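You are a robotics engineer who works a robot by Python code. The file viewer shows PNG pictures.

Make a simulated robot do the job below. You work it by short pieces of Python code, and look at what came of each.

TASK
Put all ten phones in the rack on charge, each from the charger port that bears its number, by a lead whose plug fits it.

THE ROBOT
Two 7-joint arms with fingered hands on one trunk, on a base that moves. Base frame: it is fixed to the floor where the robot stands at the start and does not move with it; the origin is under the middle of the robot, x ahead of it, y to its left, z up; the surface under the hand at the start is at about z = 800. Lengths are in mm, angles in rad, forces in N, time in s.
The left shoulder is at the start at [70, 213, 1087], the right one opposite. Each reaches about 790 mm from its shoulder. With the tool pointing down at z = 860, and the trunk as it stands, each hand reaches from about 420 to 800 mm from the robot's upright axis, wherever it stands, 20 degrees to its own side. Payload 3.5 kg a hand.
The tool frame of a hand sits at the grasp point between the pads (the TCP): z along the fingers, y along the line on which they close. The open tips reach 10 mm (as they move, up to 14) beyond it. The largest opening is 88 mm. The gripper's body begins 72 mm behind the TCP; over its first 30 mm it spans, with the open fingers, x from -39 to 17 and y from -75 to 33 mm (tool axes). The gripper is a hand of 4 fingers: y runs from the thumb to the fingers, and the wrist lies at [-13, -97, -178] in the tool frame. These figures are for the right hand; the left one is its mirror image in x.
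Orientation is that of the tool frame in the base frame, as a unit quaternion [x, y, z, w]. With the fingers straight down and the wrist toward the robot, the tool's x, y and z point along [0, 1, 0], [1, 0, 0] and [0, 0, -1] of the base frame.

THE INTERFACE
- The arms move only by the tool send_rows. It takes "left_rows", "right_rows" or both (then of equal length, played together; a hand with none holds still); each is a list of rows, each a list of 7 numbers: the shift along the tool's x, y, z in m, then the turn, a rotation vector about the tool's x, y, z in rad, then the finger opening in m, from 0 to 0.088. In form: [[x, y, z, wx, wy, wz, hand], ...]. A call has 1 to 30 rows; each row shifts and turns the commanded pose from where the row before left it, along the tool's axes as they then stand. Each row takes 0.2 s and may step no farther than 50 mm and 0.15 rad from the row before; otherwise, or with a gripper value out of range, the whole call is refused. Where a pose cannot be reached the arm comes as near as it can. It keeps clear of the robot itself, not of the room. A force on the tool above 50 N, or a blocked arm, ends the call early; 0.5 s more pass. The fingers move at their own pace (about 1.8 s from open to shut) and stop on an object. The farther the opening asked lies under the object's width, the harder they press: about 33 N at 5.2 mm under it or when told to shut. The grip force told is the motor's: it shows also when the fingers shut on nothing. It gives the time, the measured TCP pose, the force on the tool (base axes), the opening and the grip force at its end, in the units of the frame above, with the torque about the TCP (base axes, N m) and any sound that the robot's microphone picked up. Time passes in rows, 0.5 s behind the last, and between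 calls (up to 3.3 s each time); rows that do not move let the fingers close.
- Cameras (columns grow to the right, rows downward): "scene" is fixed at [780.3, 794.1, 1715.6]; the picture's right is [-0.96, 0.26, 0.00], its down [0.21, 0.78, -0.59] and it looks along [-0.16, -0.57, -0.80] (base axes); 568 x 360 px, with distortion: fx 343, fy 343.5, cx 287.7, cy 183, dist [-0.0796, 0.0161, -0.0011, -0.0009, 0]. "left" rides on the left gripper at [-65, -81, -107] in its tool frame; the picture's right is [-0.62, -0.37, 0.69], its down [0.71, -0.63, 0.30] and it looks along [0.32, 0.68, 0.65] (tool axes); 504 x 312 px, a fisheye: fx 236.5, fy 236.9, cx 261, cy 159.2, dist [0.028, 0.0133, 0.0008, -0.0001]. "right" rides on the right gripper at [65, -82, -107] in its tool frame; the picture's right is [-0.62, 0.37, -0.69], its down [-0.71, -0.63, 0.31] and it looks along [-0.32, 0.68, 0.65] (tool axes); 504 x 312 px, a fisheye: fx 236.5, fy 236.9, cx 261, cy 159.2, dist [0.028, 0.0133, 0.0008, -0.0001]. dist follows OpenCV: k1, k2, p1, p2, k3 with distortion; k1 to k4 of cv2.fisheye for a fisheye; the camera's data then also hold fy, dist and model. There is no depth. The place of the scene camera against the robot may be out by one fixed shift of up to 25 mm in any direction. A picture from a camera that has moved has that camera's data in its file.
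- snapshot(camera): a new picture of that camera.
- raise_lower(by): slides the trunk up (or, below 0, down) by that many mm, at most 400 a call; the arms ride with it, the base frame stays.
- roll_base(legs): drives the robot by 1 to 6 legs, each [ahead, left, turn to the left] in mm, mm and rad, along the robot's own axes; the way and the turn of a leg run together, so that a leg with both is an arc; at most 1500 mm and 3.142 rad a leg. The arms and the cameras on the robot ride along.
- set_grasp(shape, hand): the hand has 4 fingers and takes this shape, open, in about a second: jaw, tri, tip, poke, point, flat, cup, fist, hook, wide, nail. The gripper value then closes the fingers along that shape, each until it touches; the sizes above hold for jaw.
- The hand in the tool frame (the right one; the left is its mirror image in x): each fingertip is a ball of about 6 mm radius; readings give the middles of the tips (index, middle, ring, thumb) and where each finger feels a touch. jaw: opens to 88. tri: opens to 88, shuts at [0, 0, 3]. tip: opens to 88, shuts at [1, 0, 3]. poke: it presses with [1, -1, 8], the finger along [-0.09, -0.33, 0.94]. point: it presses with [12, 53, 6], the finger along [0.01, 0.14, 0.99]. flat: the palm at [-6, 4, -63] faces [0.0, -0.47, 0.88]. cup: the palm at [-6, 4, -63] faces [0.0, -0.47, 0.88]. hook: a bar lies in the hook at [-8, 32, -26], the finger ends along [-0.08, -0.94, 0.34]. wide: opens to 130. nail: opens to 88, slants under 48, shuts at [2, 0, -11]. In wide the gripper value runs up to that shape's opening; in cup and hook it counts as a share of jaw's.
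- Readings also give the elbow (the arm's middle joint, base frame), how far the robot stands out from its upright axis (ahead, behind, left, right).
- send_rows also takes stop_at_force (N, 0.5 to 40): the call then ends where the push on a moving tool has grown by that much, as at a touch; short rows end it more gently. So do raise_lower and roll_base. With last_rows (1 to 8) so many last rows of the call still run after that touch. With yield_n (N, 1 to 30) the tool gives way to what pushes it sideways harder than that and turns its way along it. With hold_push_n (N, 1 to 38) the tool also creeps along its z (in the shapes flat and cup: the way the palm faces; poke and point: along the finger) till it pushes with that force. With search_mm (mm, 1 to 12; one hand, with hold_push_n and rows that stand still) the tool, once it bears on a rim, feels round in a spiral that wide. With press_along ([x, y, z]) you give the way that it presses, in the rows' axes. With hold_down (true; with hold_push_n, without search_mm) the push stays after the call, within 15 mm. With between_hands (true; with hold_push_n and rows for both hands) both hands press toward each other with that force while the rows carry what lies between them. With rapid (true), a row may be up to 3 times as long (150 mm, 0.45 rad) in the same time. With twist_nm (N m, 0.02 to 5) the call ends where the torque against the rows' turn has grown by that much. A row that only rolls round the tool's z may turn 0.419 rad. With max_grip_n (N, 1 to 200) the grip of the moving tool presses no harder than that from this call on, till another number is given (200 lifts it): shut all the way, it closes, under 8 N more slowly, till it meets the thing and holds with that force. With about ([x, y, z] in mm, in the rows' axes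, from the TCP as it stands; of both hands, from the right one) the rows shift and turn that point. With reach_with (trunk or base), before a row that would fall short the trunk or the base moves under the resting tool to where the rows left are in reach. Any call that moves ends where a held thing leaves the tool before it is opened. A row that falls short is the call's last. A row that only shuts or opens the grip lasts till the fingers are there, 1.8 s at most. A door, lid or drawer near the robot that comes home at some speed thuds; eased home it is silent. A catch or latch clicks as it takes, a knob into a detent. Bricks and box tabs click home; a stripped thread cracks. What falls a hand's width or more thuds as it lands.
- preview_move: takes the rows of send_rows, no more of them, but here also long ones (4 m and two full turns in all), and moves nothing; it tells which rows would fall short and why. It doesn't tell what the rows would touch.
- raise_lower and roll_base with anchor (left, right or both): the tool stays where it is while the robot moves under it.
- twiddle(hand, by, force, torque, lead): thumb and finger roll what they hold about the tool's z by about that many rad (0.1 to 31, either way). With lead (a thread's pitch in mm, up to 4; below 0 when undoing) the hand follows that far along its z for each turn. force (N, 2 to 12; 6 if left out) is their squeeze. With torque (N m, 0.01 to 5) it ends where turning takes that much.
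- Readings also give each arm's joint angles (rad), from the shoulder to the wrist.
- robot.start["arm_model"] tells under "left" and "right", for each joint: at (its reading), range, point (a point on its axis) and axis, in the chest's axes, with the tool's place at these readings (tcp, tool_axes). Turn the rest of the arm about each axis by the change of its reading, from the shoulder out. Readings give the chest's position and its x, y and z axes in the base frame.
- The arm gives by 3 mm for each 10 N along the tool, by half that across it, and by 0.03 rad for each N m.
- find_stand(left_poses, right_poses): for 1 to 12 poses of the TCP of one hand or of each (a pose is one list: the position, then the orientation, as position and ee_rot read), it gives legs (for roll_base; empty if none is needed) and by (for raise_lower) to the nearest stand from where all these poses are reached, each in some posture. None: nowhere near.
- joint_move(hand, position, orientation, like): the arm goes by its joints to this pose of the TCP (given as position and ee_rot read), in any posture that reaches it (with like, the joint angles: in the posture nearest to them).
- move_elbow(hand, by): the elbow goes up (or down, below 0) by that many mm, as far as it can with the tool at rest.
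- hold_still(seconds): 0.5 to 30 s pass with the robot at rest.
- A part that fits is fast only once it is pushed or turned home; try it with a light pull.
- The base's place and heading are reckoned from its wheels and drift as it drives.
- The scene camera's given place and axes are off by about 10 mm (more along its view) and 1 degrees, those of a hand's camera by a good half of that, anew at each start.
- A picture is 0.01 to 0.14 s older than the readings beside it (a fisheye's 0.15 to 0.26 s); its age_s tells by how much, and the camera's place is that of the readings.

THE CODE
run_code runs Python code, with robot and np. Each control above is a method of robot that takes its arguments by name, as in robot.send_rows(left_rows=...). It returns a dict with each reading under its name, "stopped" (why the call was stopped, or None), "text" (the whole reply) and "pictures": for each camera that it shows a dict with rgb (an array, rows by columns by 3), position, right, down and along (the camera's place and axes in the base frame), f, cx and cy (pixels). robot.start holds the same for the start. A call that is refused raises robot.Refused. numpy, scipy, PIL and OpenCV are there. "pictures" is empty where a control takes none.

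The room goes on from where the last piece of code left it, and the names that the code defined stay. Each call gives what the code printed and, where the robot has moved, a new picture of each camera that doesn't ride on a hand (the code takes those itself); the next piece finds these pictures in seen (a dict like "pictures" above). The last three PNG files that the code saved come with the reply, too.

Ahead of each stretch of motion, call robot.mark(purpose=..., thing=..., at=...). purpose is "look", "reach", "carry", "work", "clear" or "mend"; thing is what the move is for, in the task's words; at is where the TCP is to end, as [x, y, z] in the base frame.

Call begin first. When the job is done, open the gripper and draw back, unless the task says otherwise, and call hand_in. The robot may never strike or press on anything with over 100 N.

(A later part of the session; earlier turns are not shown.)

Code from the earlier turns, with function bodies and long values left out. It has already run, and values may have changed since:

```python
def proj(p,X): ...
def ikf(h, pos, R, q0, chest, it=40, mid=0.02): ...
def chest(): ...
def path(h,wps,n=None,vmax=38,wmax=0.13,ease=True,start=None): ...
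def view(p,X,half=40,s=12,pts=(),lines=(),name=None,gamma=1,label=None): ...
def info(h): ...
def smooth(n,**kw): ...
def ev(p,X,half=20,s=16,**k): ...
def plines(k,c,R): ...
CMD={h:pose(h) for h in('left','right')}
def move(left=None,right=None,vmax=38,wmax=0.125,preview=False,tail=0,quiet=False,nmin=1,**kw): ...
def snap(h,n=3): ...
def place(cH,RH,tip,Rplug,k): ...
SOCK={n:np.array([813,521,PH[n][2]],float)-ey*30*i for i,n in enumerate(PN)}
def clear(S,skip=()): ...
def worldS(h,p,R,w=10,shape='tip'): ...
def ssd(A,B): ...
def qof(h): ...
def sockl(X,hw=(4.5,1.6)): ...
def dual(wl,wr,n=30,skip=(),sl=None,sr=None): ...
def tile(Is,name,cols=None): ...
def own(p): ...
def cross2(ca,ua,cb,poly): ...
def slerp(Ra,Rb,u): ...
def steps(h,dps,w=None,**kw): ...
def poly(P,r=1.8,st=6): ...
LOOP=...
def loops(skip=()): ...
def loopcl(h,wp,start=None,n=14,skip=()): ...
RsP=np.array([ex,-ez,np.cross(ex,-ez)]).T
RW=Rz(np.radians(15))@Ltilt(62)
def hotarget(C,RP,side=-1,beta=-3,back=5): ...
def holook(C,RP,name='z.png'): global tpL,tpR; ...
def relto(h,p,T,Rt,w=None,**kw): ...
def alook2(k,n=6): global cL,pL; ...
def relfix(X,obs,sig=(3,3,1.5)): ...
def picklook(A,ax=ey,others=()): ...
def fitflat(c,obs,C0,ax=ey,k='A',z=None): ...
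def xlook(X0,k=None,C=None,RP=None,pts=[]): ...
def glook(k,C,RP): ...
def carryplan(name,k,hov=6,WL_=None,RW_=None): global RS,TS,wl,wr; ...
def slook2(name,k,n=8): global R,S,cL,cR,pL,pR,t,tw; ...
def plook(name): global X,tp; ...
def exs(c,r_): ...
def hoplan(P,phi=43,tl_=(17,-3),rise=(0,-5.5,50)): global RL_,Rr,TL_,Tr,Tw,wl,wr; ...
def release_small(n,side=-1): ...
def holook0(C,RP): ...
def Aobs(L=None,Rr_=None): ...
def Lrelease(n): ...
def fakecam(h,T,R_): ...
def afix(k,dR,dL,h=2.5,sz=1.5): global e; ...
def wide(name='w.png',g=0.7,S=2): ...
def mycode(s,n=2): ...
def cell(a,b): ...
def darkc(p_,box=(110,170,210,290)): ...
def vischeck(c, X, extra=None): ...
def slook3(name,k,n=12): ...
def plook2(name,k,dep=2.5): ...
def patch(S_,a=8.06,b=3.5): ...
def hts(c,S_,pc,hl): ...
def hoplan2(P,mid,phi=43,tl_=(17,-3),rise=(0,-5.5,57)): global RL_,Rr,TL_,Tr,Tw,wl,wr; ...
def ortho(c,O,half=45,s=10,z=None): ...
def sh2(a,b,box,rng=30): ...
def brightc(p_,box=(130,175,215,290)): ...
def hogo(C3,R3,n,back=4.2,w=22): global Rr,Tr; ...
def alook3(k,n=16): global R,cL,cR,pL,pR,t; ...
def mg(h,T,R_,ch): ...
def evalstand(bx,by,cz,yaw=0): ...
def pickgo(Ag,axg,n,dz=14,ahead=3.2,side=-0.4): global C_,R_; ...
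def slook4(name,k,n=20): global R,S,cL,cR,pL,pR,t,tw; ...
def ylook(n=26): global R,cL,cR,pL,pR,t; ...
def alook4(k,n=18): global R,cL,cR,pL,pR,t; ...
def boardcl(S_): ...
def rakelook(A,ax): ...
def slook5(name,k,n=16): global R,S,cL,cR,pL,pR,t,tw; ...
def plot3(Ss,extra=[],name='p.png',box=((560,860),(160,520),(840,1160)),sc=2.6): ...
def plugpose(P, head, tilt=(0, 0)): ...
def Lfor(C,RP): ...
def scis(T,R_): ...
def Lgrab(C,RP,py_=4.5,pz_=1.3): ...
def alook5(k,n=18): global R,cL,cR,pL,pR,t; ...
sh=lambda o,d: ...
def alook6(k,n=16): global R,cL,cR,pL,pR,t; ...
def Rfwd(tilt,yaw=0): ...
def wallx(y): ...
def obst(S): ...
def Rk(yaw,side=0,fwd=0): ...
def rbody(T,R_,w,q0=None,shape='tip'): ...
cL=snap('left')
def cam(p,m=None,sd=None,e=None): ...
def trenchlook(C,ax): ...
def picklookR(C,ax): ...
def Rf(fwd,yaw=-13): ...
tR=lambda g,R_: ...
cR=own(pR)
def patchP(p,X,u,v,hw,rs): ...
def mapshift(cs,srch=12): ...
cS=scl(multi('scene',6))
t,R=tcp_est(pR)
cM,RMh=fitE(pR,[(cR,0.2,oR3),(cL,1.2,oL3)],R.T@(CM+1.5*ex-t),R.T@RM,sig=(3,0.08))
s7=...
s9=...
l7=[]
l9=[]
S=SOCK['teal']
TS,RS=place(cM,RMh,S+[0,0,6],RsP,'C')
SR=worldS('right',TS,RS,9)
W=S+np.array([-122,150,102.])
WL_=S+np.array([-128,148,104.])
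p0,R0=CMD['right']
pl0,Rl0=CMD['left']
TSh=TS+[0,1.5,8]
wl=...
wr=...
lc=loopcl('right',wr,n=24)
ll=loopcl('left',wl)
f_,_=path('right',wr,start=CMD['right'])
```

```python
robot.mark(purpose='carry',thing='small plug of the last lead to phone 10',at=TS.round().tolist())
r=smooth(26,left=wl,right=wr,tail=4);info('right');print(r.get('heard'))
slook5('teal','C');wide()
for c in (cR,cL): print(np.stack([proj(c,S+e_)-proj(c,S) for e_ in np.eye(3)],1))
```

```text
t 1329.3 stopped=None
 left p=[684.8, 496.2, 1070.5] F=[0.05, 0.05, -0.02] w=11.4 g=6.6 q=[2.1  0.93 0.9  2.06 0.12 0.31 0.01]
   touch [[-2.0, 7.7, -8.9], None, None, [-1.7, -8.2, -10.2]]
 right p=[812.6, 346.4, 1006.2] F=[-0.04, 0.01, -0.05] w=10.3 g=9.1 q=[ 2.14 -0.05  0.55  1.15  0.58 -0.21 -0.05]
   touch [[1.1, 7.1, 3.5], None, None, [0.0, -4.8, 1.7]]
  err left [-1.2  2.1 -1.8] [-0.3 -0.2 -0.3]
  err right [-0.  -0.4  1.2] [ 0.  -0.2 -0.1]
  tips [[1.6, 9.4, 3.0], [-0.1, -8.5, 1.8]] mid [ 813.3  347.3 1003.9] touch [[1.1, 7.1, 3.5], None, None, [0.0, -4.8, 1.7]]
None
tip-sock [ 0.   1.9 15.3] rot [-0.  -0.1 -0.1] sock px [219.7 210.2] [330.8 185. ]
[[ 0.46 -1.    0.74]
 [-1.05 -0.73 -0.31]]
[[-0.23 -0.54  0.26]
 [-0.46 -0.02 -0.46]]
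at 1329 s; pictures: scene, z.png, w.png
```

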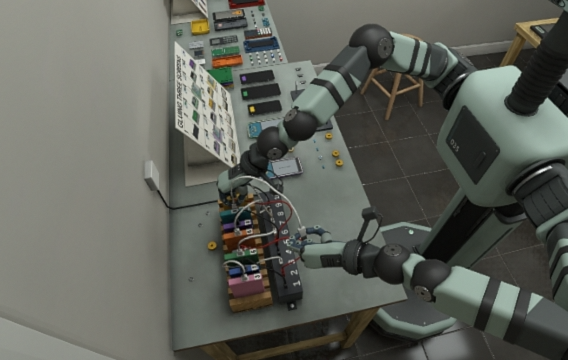

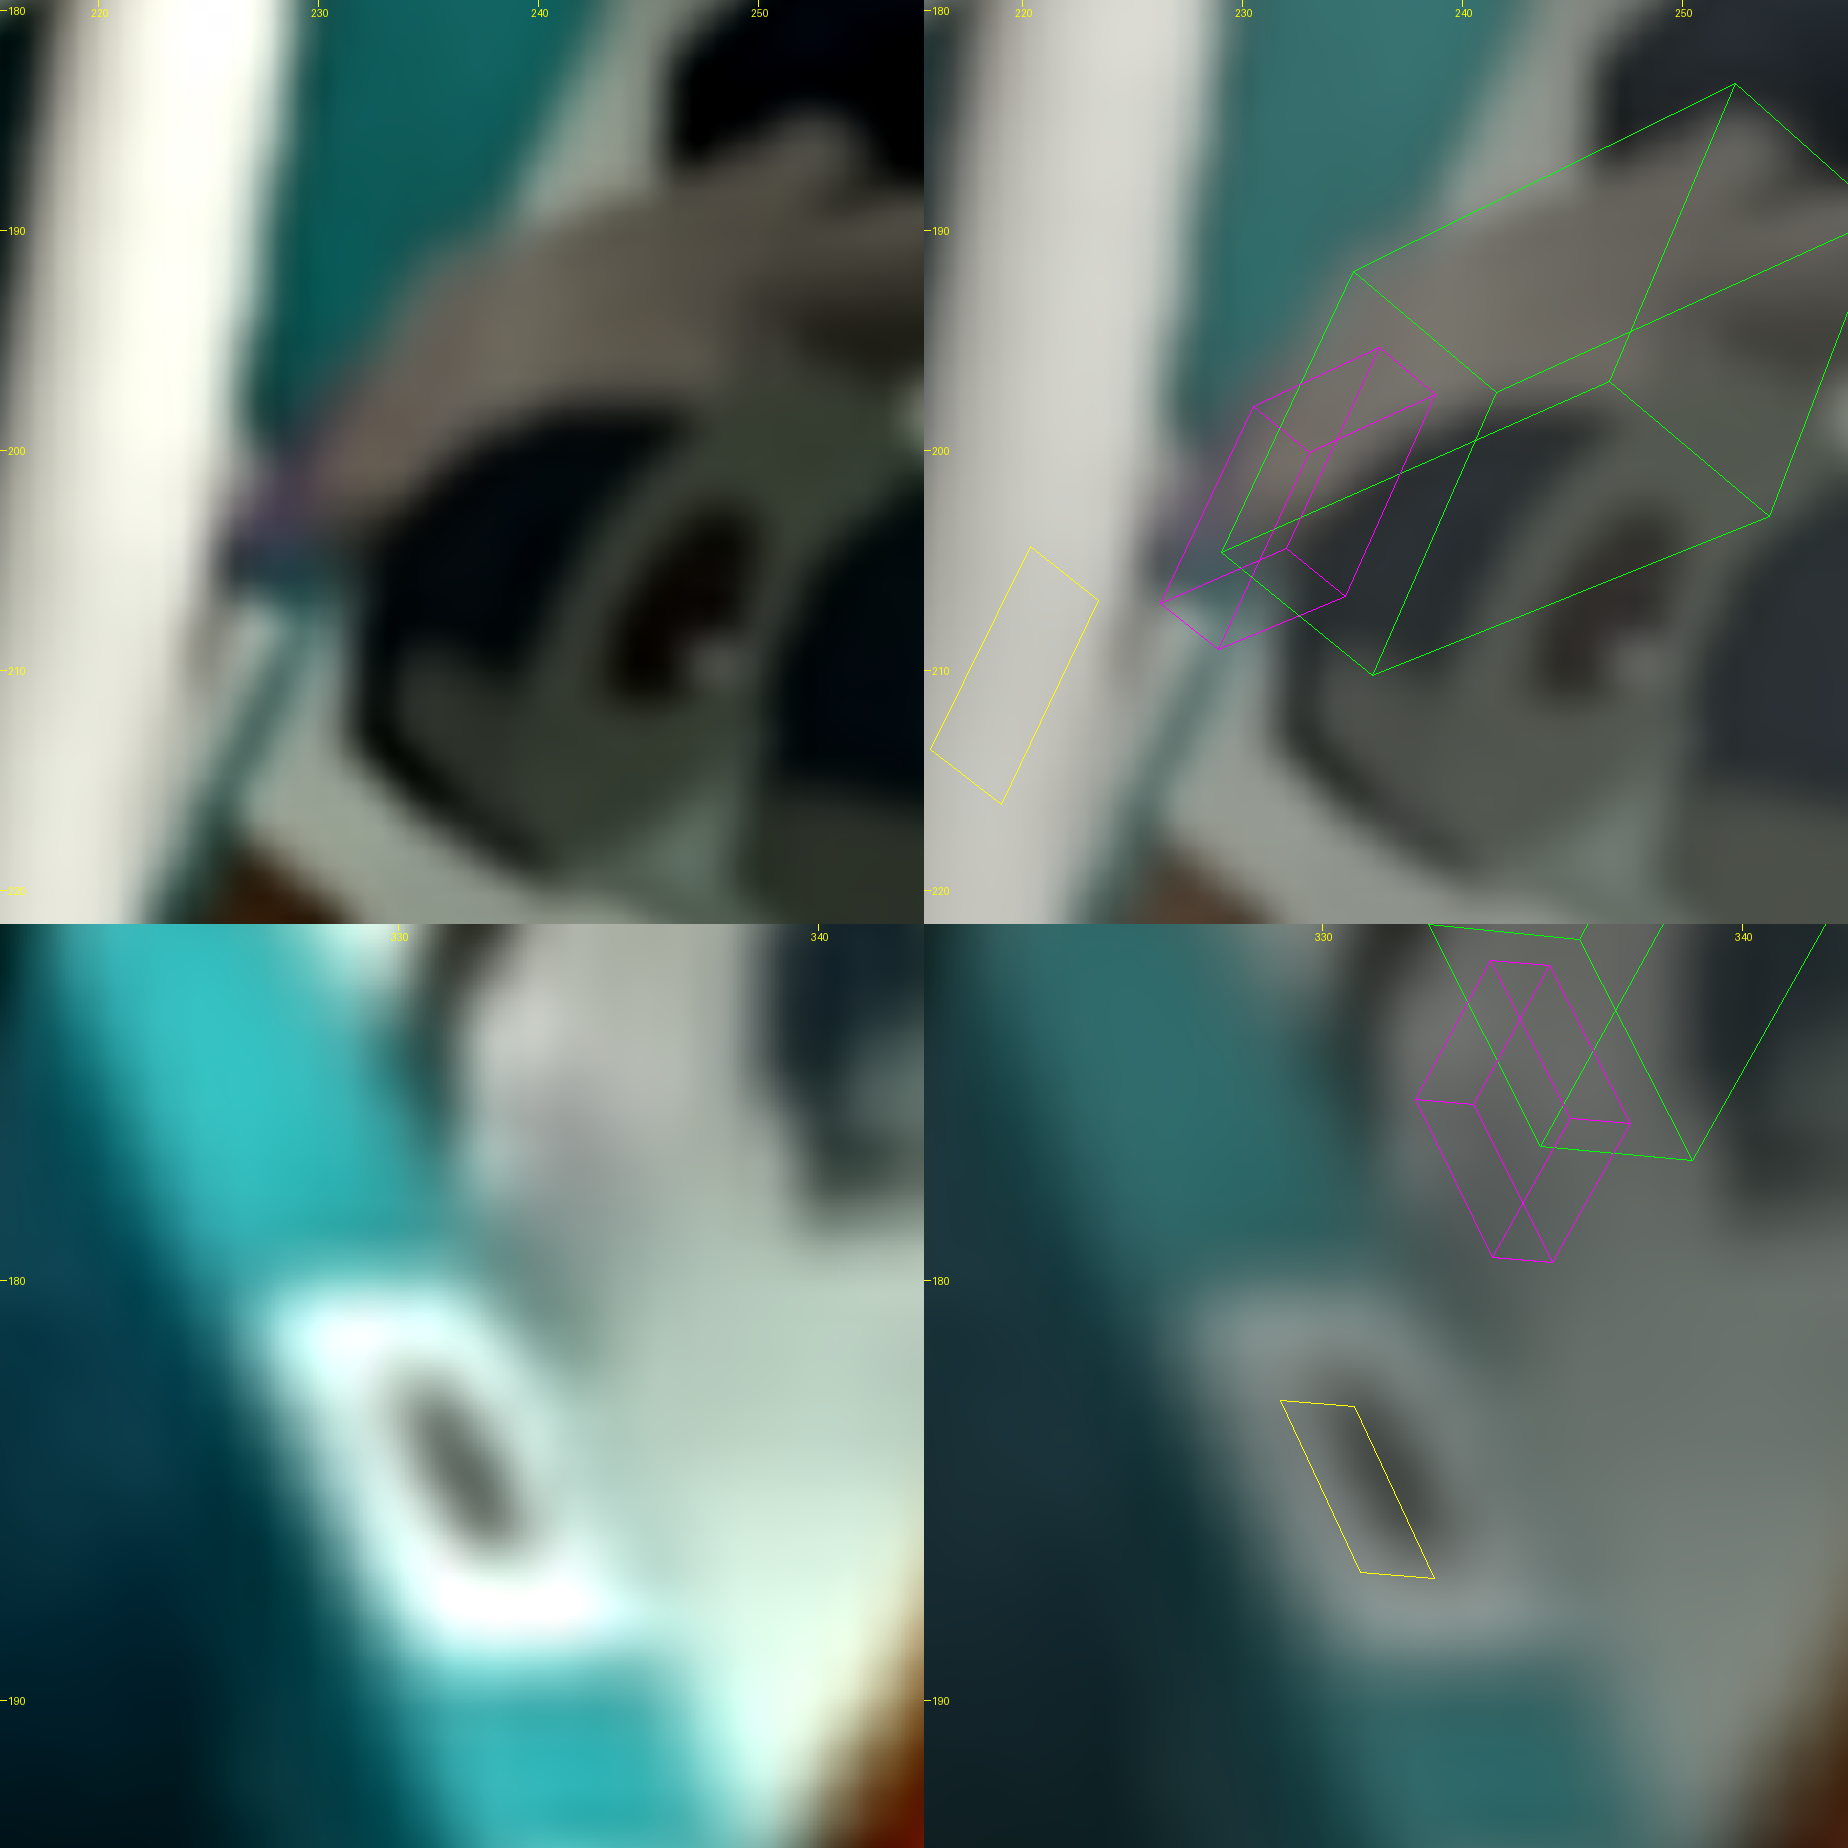

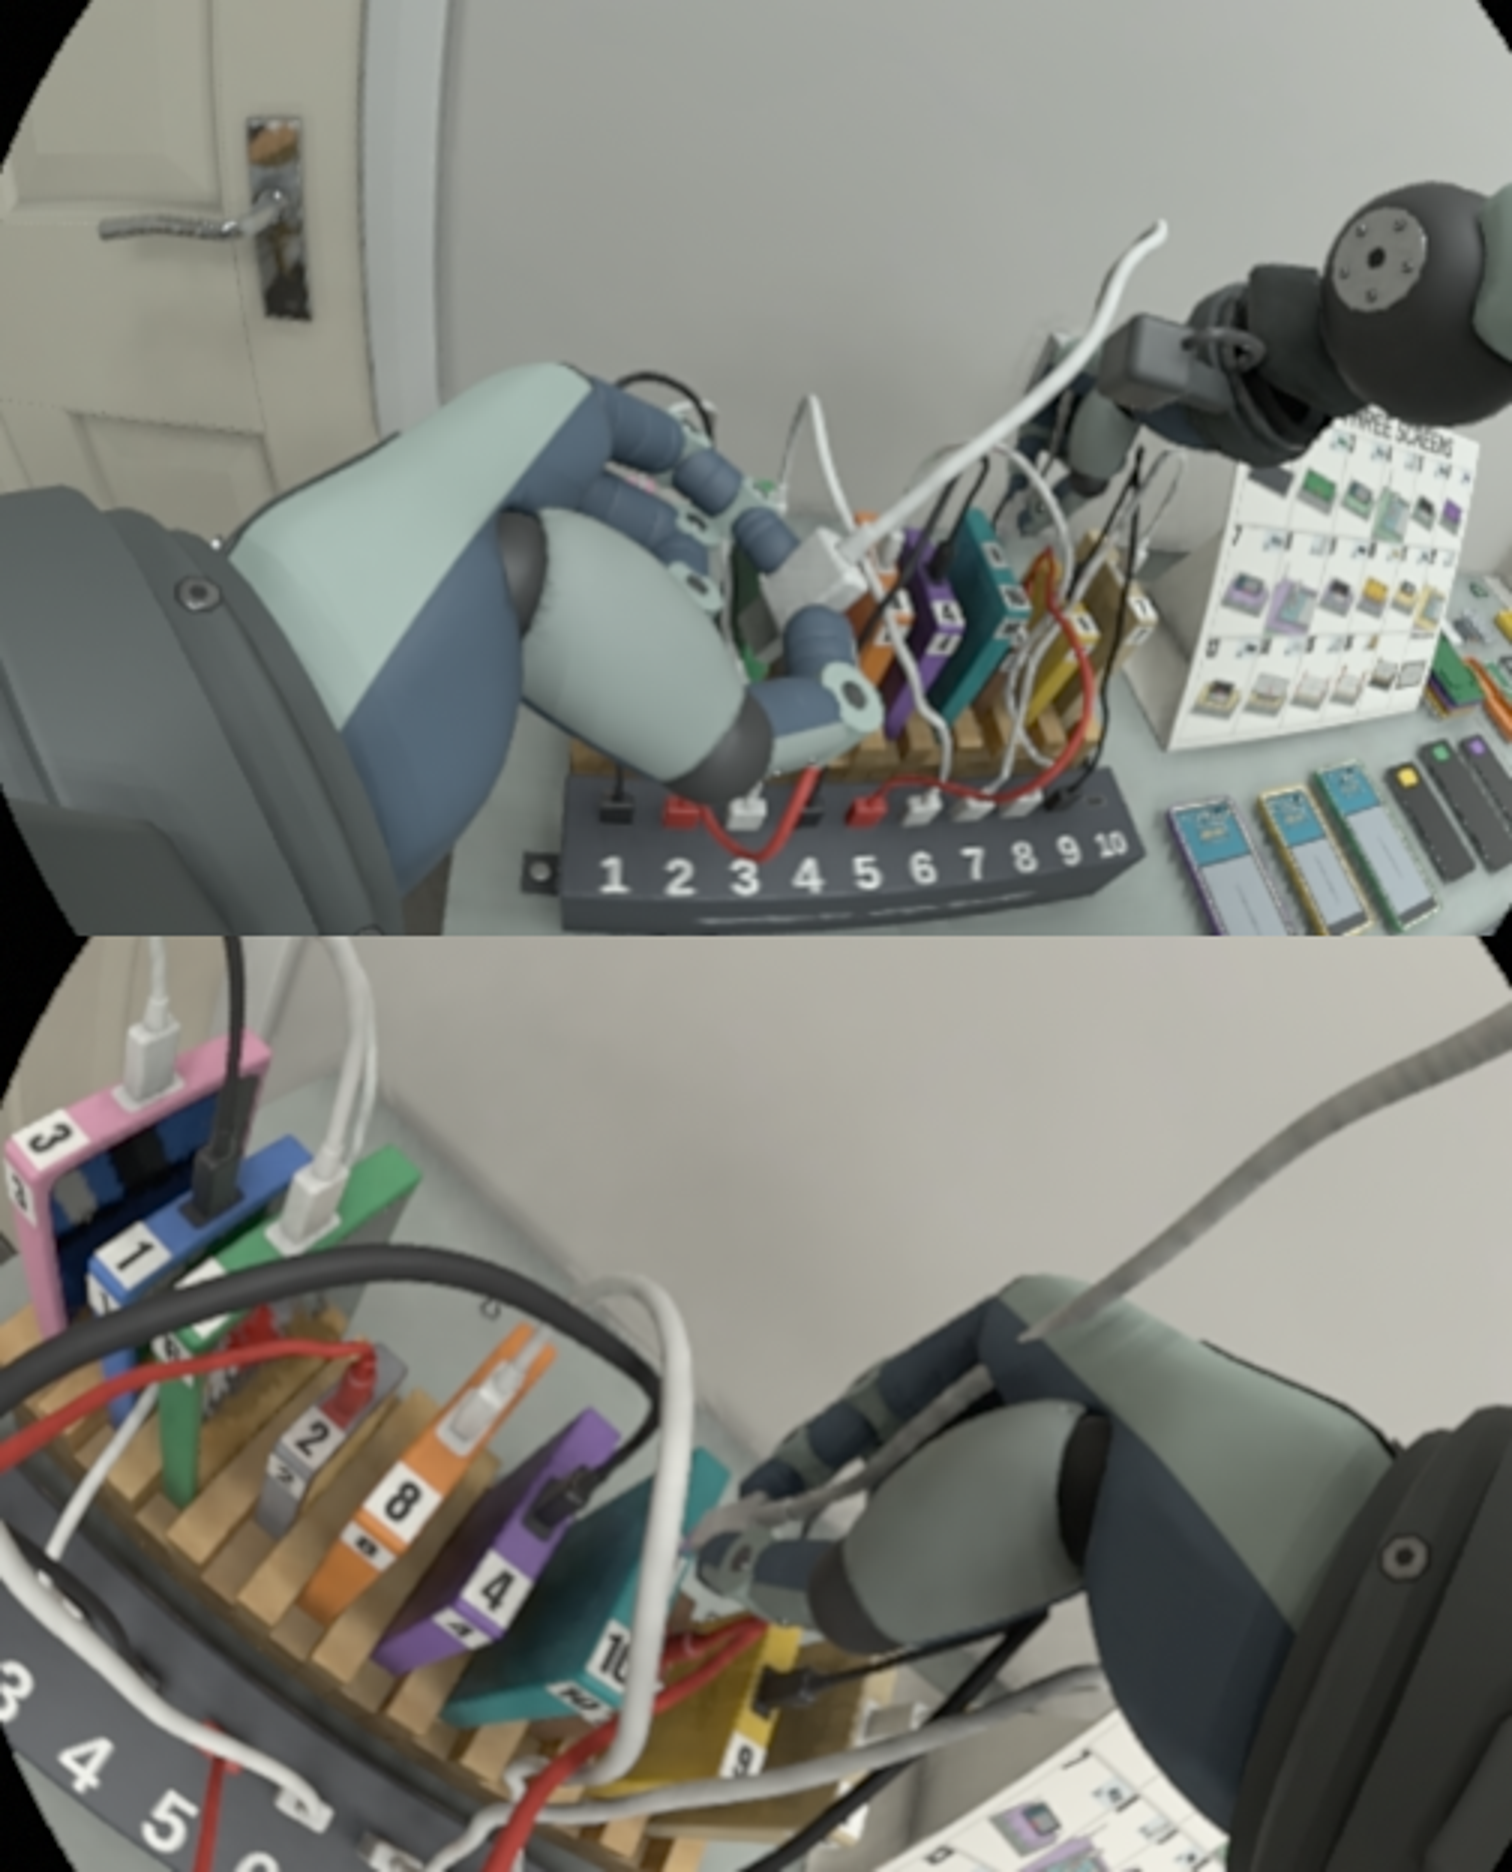

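```python
r=steps('right',[[0,-1,-4],[0,-1,-4.5],[0,-0.3,-2.7],[0,0,0],[0,0,0],[0,0,0]],0,stop_at_force=2.5);print(r.get('heard'))
slook5('teal','C')
view(cR,(230,205),50,9,gamma=0.8,lines=[sockl(S)]).save('a.png')
```

```text
t 1330.6 stopped=None
 right p=[811.7, 345.1, 994.3] F=[0.0, -0.34, -0.31] w=10.3 g=9.2 q=[ 2.12 -0.05  0.55  1.16  0.57 -0.18 -0.04]
   touch [[1.5, 6.9, 3.3], None, None, [-0.6, -5.7, 2.5]]
  tips [[1.6, 9.4, 3.0], [-0.1, -8.5, 1.8]] mid [812.4 346.  992. ] touch [[1.5, 6.9, 3.3], None, None, [-0.6, -5.7, 2.5]]
None
tip-sock [-0.4  0.6  3. ] rot [-0.  -0.1 -0.1] sock px [228.  204.6] [330.5 184.9]
at 1331 s; pictures: scene, z.png, a.png
```

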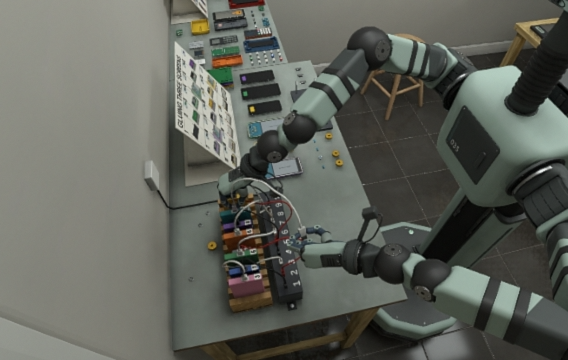

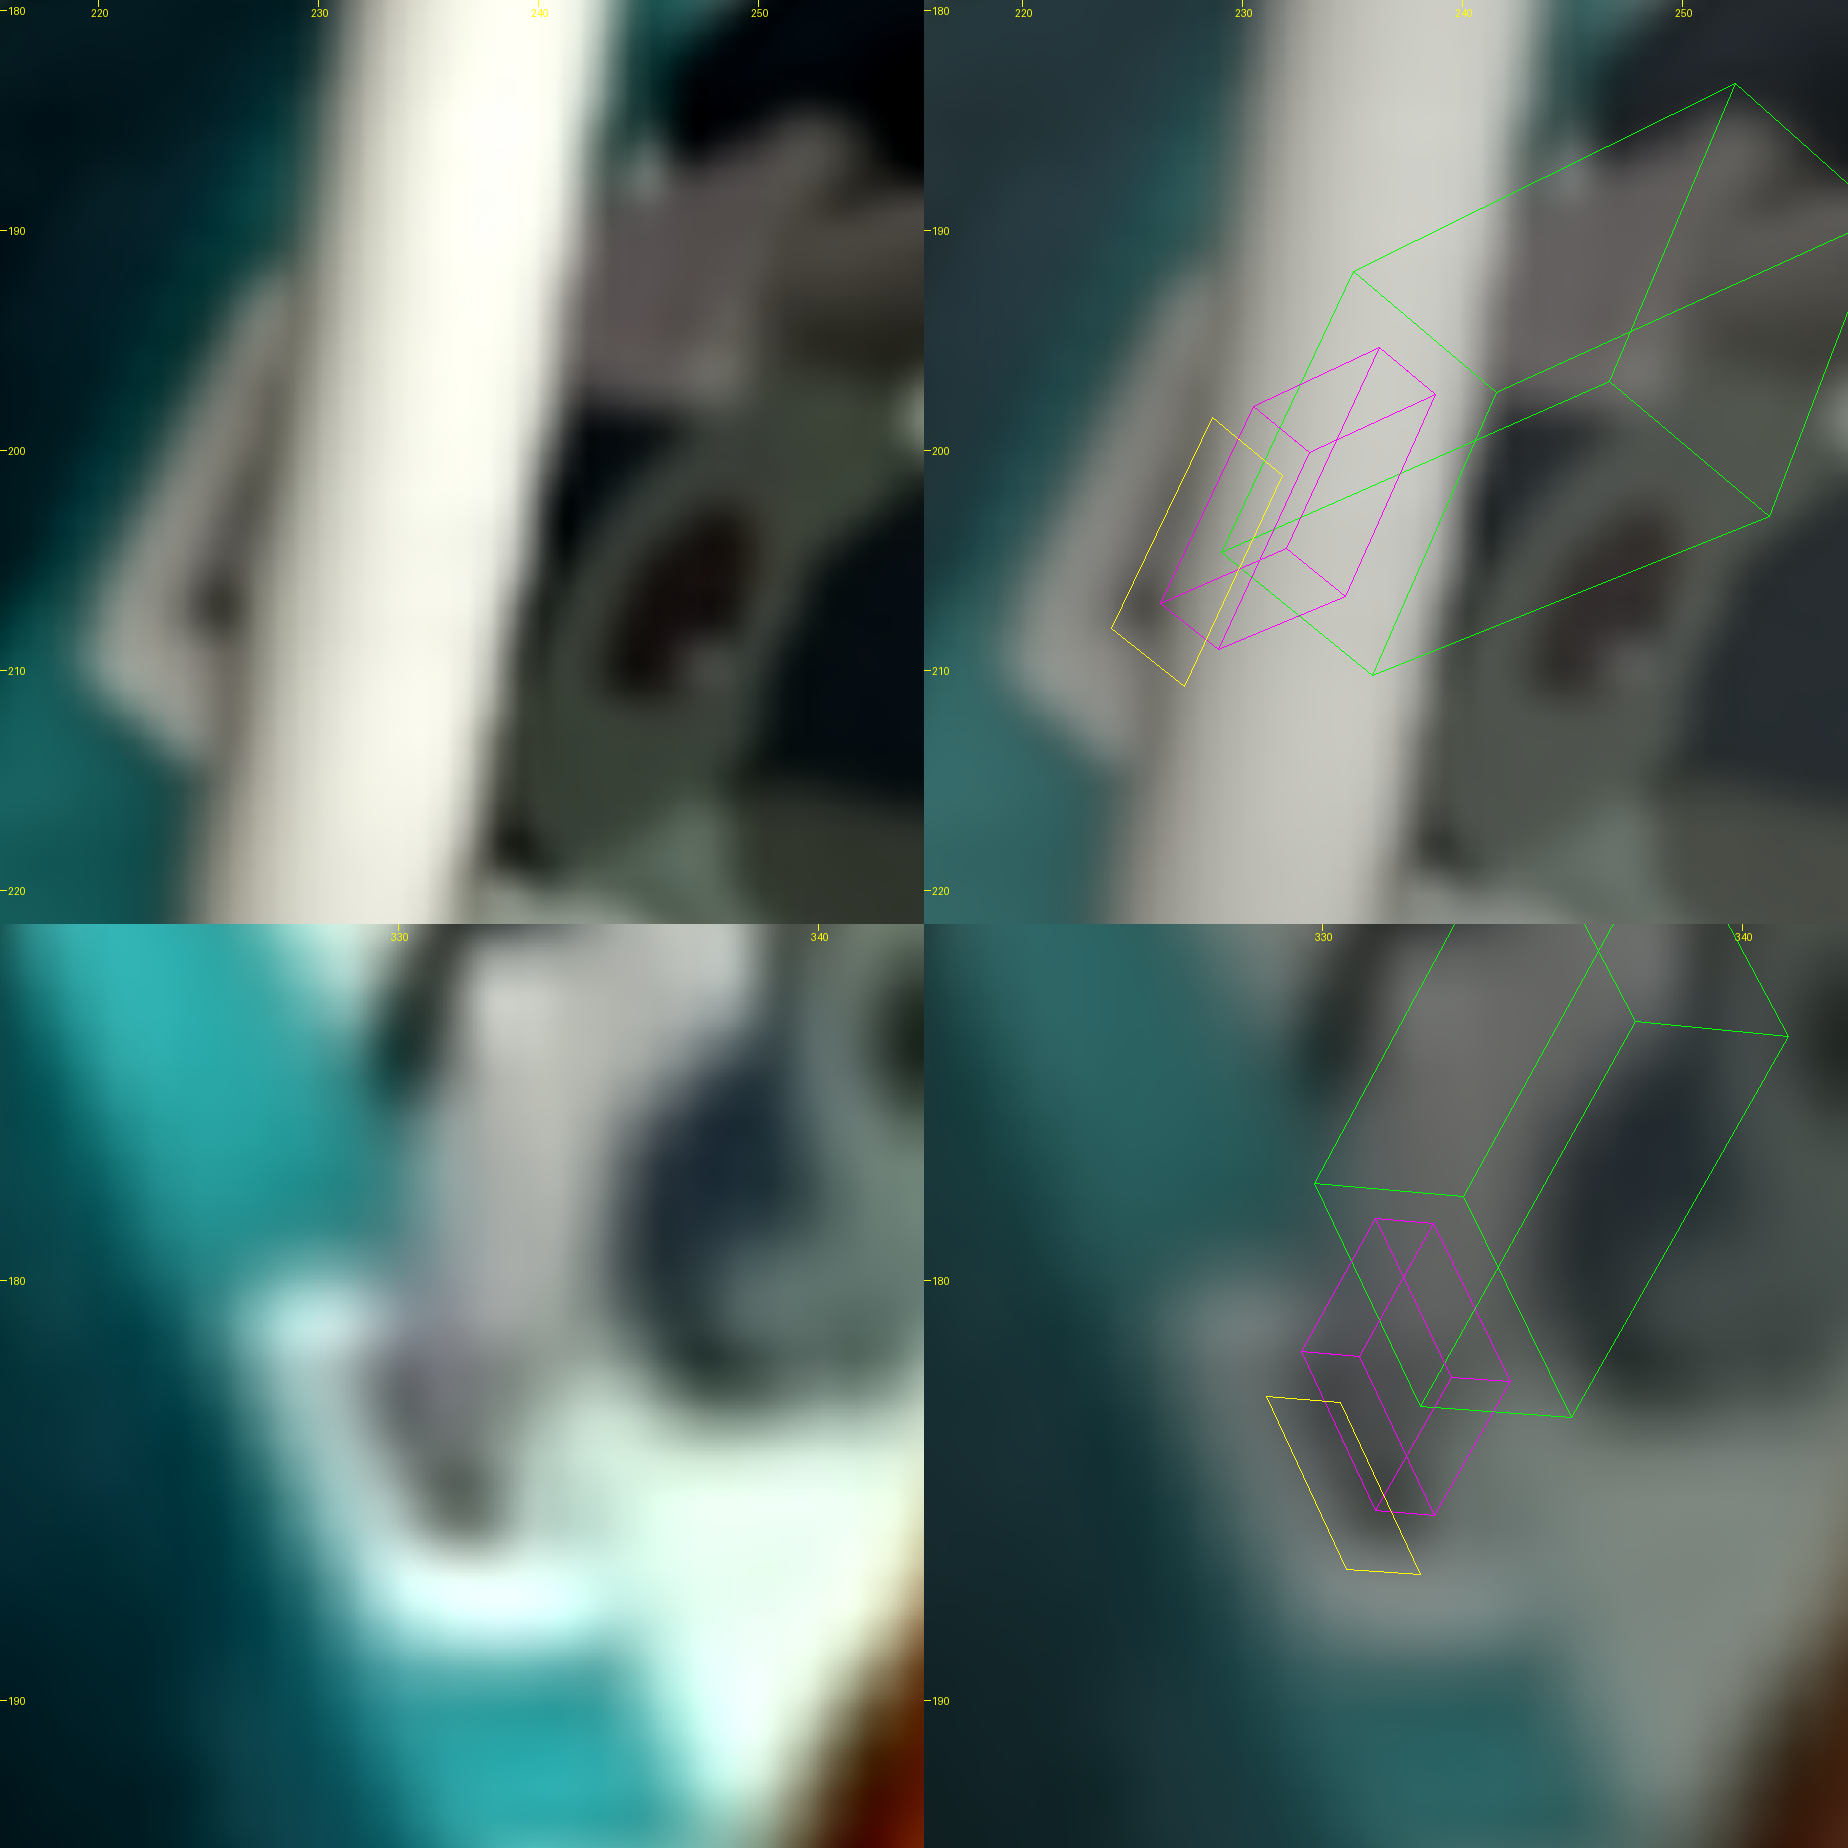

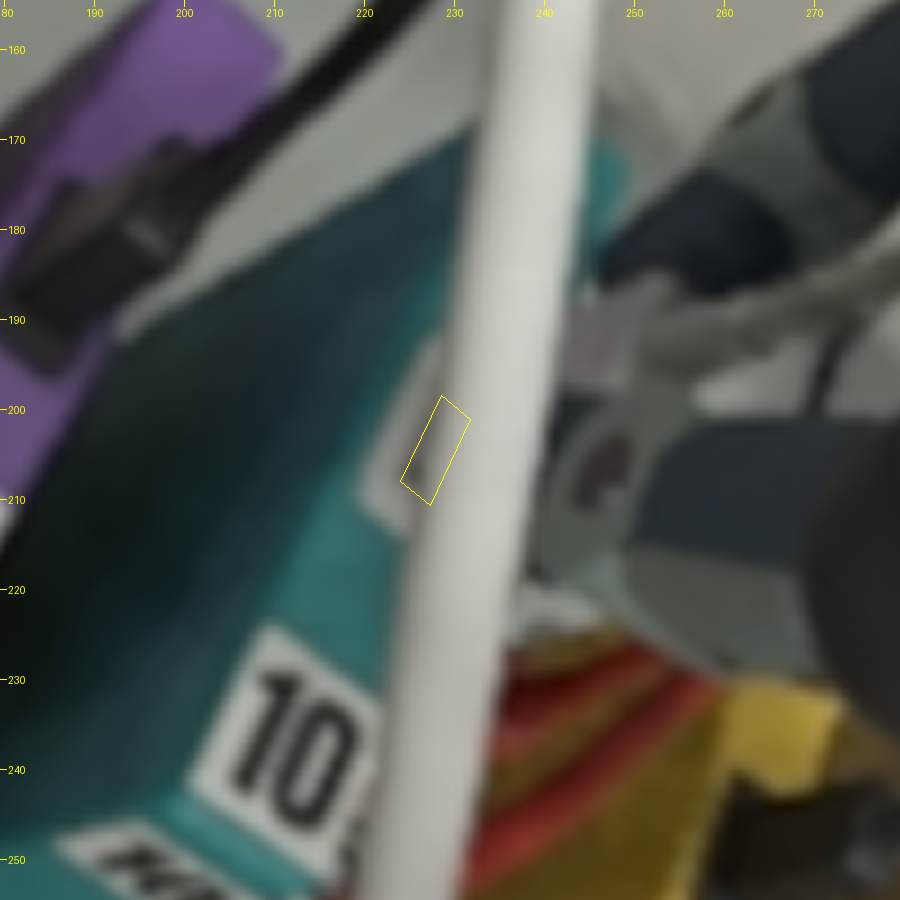

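```python
robot.mark(purpose='work',thing='small plug into phone 10',at=(t+[0,-1,-10]).round().tolist())
r=steps('right',[[0.1,-1.1,-0.8],[0,0,-1.2],[0,0,-1.4],[0,0,-1.4],[0,0,-1.4],[0,0,-1.0],[0,0,0],[0,0,0]],0,stop_at_force=3,max_grip_n=13);print(r.get('heard'))
slook5('teal','C')
```

```text
t 1332.5 stopped=stopped in row 7 (right hand): the force on the tool changed by as much as was asked; the commanded pose now lies on the row's line, as far along as the tool got
 right p=[811.2, 344.8, 991.0] F=[0.1, 0.2, 1.6] w=8.7 g=13.0 q=[ 2.11 -0.05  0.54  1.15  0.56 -0.18 -0.04]
   touch [[1.4, 8.4, 3.3], None, None, [-0.5, -3.8, 1.3]]
  tips [[2.3, 10.1, 3.0], [0.3, -8.0, 2.1]] mid [812.6 346.1 988.6] touch [[1.4, 8.4, 3.3], None, None, [-0.5, -3.8, 1.3]]
None
tip-sock [-0.4 -0.7 -0. ] rot [-0.  -0.1 -0.1] sock px [229.2 202.5] [330.5 184.8]
at 1332 s; pictures: scene, z.png
```

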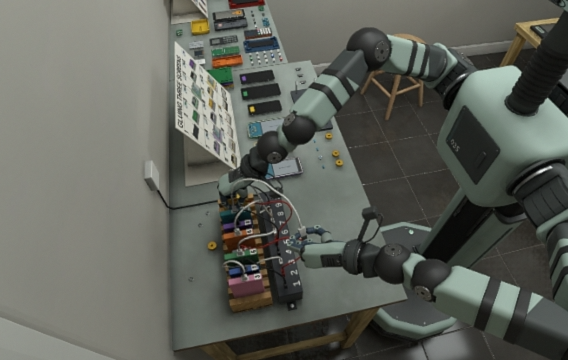

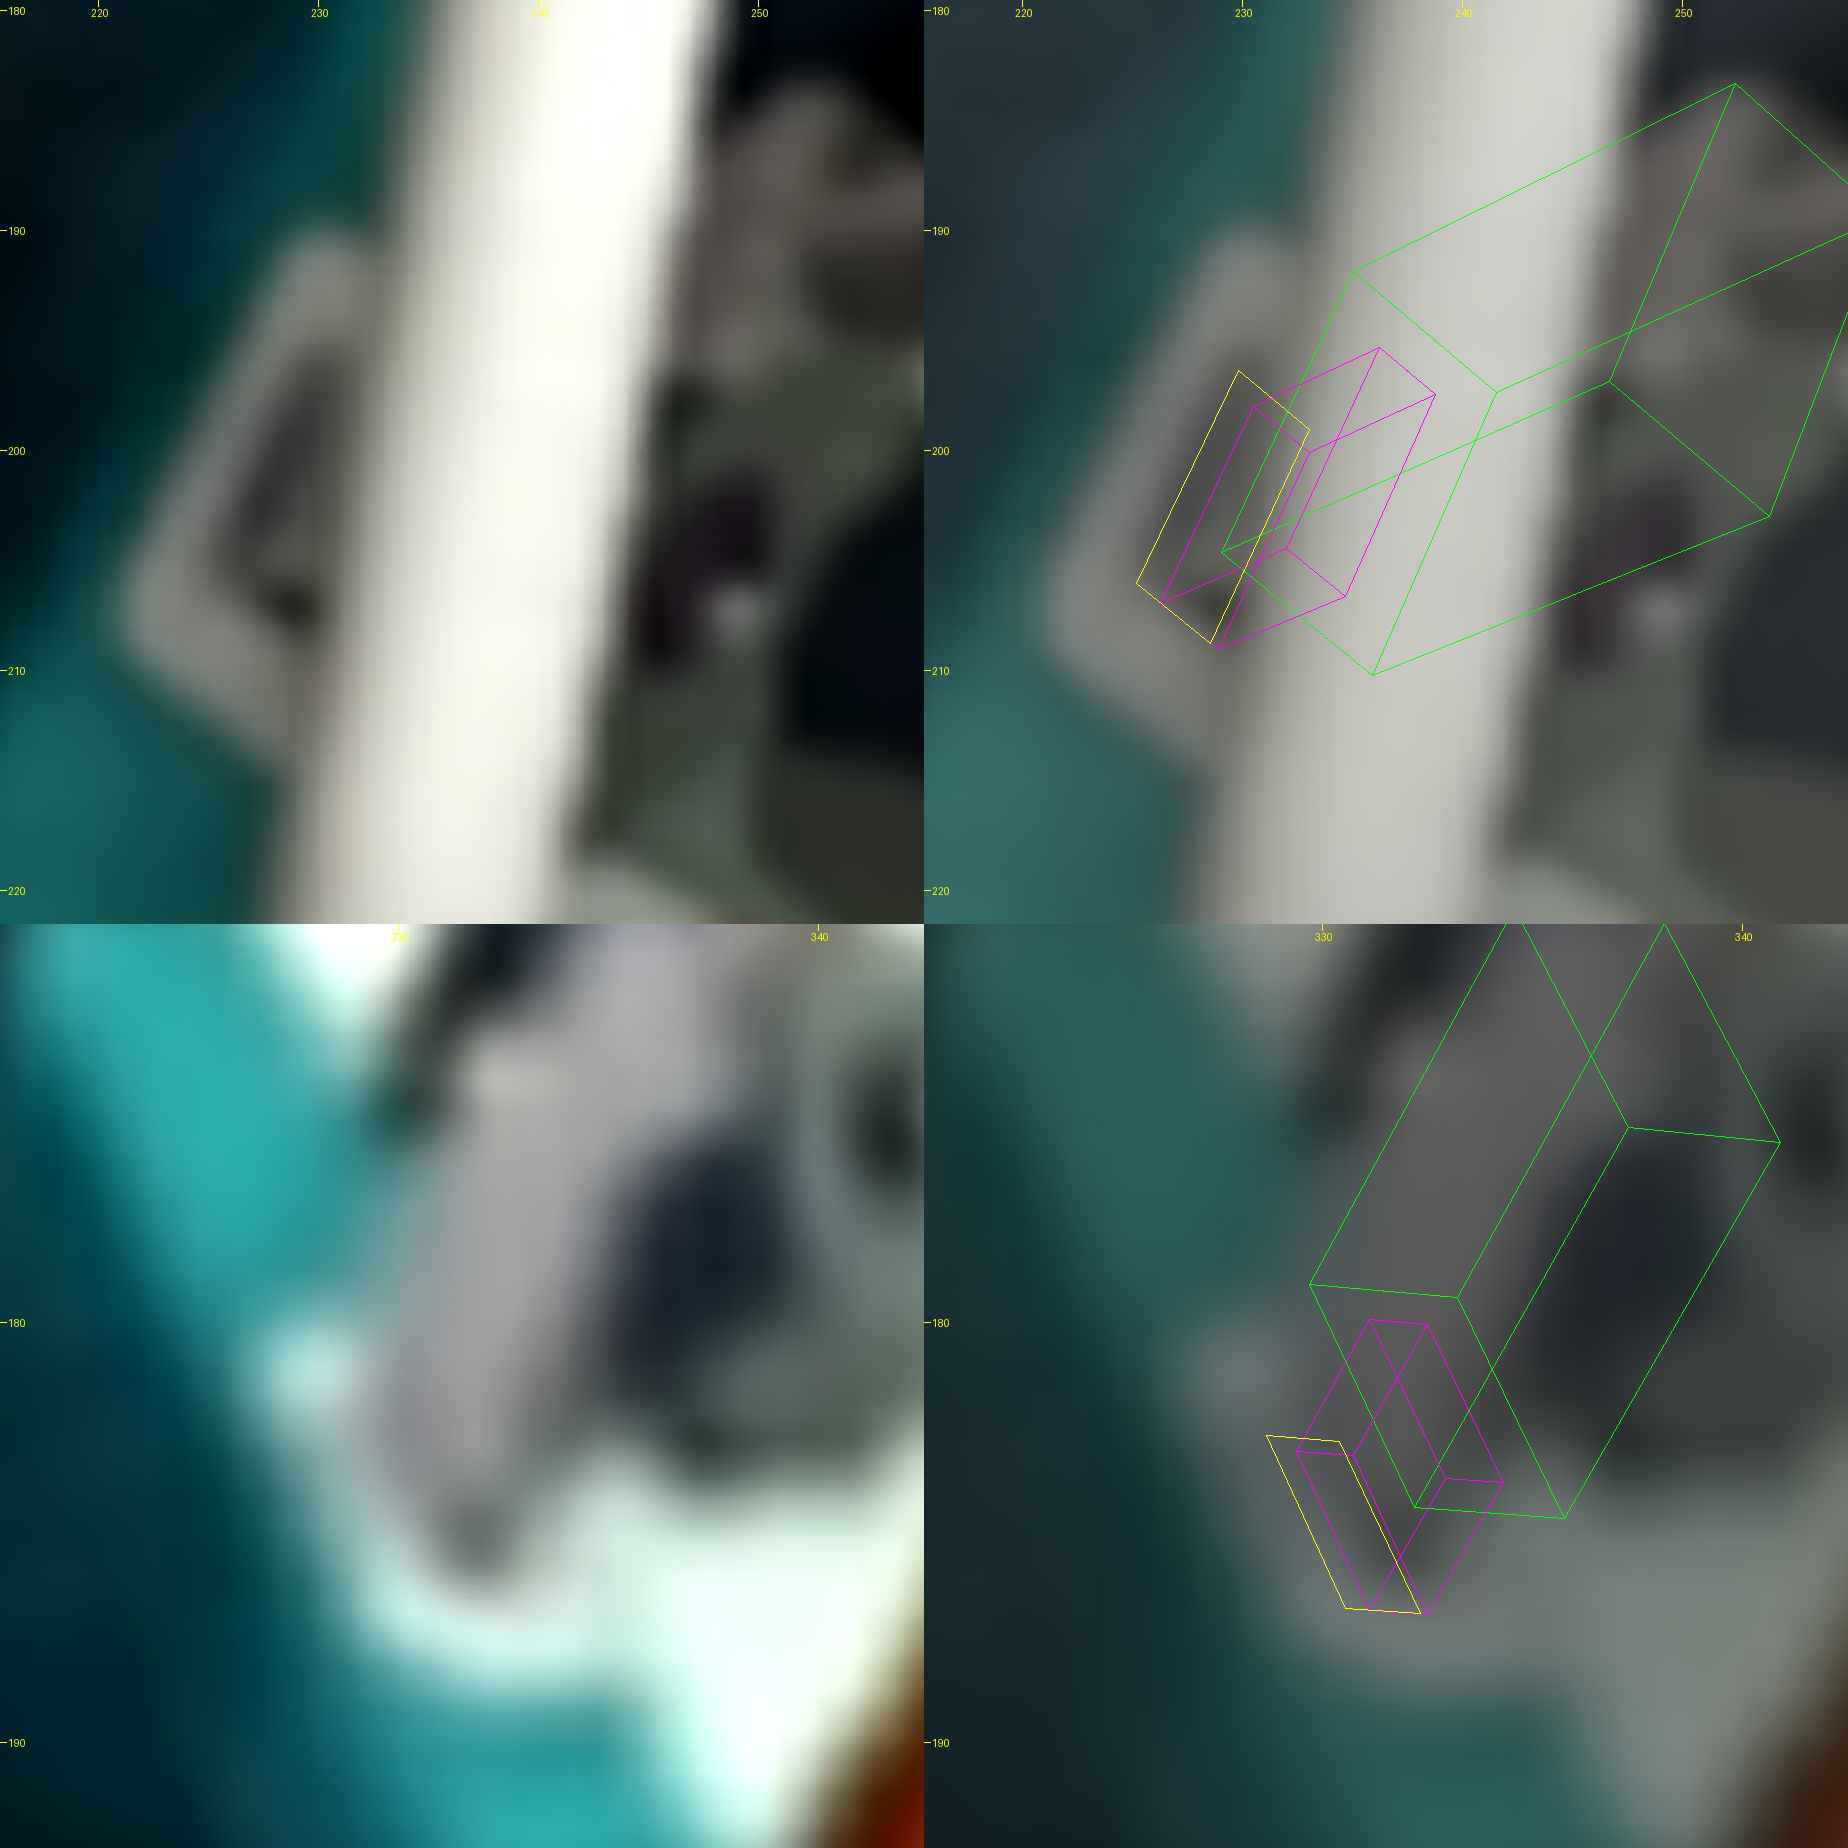

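```python
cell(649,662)
pR=snap('right',24);cR=own(pR)
tile([ev(cR,(227,202),11,42),view(cR,(227,202),11,42,gamma=1.0,lines=plines('C',t+R@cM,R@RMh)+[sockl(S)])],'z.png',2)
```

```text
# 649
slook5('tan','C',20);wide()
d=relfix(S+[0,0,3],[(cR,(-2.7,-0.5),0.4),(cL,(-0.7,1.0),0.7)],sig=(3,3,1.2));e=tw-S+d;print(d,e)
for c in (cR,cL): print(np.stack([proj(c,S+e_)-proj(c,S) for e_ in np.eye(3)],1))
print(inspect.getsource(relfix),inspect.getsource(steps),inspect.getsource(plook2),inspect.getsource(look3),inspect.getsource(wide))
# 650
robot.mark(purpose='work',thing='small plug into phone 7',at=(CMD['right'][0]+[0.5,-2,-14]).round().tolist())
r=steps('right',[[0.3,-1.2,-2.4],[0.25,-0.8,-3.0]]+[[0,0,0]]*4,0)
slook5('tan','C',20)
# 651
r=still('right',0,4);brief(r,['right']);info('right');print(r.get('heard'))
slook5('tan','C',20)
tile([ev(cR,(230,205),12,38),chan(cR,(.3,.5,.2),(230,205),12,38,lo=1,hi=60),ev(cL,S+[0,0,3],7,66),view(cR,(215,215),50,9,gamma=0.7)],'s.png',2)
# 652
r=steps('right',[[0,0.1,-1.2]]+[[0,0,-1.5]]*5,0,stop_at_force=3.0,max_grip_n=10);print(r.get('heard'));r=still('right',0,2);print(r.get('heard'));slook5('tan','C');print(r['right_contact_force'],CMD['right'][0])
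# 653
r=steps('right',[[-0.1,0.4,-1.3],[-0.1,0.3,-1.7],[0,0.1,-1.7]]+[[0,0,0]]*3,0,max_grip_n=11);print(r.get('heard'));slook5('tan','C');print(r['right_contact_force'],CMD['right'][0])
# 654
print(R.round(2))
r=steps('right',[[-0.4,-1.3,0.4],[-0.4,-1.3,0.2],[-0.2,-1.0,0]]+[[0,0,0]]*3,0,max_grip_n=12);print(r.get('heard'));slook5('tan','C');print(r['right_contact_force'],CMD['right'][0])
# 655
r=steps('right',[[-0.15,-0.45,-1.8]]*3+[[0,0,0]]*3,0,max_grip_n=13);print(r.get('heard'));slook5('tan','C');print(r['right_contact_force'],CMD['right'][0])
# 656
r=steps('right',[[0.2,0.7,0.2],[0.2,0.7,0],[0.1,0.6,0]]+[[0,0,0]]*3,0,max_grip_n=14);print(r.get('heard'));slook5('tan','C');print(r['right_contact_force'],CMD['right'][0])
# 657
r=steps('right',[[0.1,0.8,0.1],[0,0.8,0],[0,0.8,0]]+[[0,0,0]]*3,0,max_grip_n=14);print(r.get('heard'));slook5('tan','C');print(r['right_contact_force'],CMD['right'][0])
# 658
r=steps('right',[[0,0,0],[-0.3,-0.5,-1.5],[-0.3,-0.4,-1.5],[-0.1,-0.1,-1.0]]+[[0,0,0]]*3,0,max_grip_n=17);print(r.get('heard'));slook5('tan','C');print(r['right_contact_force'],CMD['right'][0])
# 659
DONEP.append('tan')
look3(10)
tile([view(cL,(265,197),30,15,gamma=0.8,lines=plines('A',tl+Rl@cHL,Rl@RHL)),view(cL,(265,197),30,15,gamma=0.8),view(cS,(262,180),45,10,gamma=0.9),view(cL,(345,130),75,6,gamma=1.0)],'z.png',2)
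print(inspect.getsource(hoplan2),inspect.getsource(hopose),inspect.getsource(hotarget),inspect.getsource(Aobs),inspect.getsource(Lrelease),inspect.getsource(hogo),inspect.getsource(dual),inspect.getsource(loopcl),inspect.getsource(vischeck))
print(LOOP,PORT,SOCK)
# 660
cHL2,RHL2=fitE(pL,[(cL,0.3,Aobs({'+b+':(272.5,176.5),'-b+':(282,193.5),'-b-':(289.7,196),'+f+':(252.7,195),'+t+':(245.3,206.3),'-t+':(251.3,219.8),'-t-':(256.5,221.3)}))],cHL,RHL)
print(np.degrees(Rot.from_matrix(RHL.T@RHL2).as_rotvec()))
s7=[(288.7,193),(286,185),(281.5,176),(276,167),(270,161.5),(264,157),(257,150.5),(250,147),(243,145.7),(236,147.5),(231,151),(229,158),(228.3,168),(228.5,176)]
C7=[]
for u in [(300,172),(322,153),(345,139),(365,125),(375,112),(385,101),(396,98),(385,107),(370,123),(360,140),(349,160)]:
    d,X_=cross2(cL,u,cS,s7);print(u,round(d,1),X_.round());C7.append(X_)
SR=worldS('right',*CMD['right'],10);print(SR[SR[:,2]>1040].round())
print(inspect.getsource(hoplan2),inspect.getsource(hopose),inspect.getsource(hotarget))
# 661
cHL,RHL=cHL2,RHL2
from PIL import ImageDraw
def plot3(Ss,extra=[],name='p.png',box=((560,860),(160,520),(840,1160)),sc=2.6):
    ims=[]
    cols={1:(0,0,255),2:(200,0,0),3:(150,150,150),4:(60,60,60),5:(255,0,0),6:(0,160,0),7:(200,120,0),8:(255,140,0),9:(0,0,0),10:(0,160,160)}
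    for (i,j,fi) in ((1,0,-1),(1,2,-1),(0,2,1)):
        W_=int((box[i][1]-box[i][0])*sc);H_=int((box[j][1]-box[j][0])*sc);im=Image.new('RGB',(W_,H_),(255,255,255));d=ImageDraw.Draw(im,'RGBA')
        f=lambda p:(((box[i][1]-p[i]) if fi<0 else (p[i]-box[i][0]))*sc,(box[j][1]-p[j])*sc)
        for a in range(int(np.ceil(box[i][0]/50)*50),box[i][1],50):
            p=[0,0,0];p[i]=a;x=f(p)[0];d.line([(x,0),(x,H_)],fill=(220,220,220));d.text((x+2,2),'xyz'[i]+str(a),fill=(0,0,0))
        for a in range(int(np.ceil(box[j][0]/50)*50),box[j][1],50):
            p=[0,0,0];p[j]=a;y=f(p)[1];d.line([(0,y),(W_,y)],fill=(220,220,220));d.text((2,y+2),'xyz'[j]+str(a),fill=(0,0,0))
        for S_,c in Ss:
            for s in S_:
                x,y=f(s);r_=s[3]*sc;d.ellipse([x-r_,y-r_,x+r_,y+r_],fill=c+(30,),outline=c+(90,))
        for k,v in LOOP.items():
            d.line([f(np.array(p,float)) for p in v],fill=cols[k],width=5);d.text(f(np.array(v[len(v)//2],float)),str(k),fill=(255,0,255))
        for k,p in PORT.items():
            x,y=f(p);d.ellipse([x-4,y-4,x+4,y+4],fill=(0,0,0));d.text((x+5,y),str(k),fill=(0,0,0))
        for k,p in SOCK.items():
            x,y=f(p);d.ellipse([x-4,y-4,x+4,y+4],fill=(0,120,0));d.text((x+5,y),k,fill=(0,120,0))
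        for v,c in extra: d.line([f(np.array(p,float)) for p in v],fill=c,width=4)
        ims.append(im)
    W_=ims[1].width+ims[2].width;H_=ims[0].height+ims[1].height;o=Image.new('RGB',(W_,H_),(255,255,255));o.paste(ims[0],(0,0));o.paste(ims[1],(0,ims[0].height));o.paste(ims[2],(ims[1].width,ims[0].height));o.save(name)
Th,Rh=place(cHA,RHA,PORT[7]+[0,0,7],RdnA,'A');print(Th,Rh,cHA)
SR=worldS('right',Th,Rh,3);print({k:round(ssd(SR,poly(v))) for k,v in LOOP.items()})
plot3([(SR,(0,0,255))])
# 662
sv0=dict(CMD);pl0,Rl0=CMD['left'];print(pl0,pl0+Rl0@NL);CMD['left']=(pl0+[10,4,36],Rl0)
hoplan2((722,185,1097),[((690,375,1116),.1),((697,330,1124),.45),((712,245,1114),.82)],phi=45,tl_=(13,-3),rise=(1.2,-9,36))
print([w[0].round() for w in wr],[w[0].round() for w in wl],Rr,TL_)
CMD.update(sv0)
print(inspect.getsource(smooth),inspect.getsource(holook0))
at 1332 s; pictures: z.png
```

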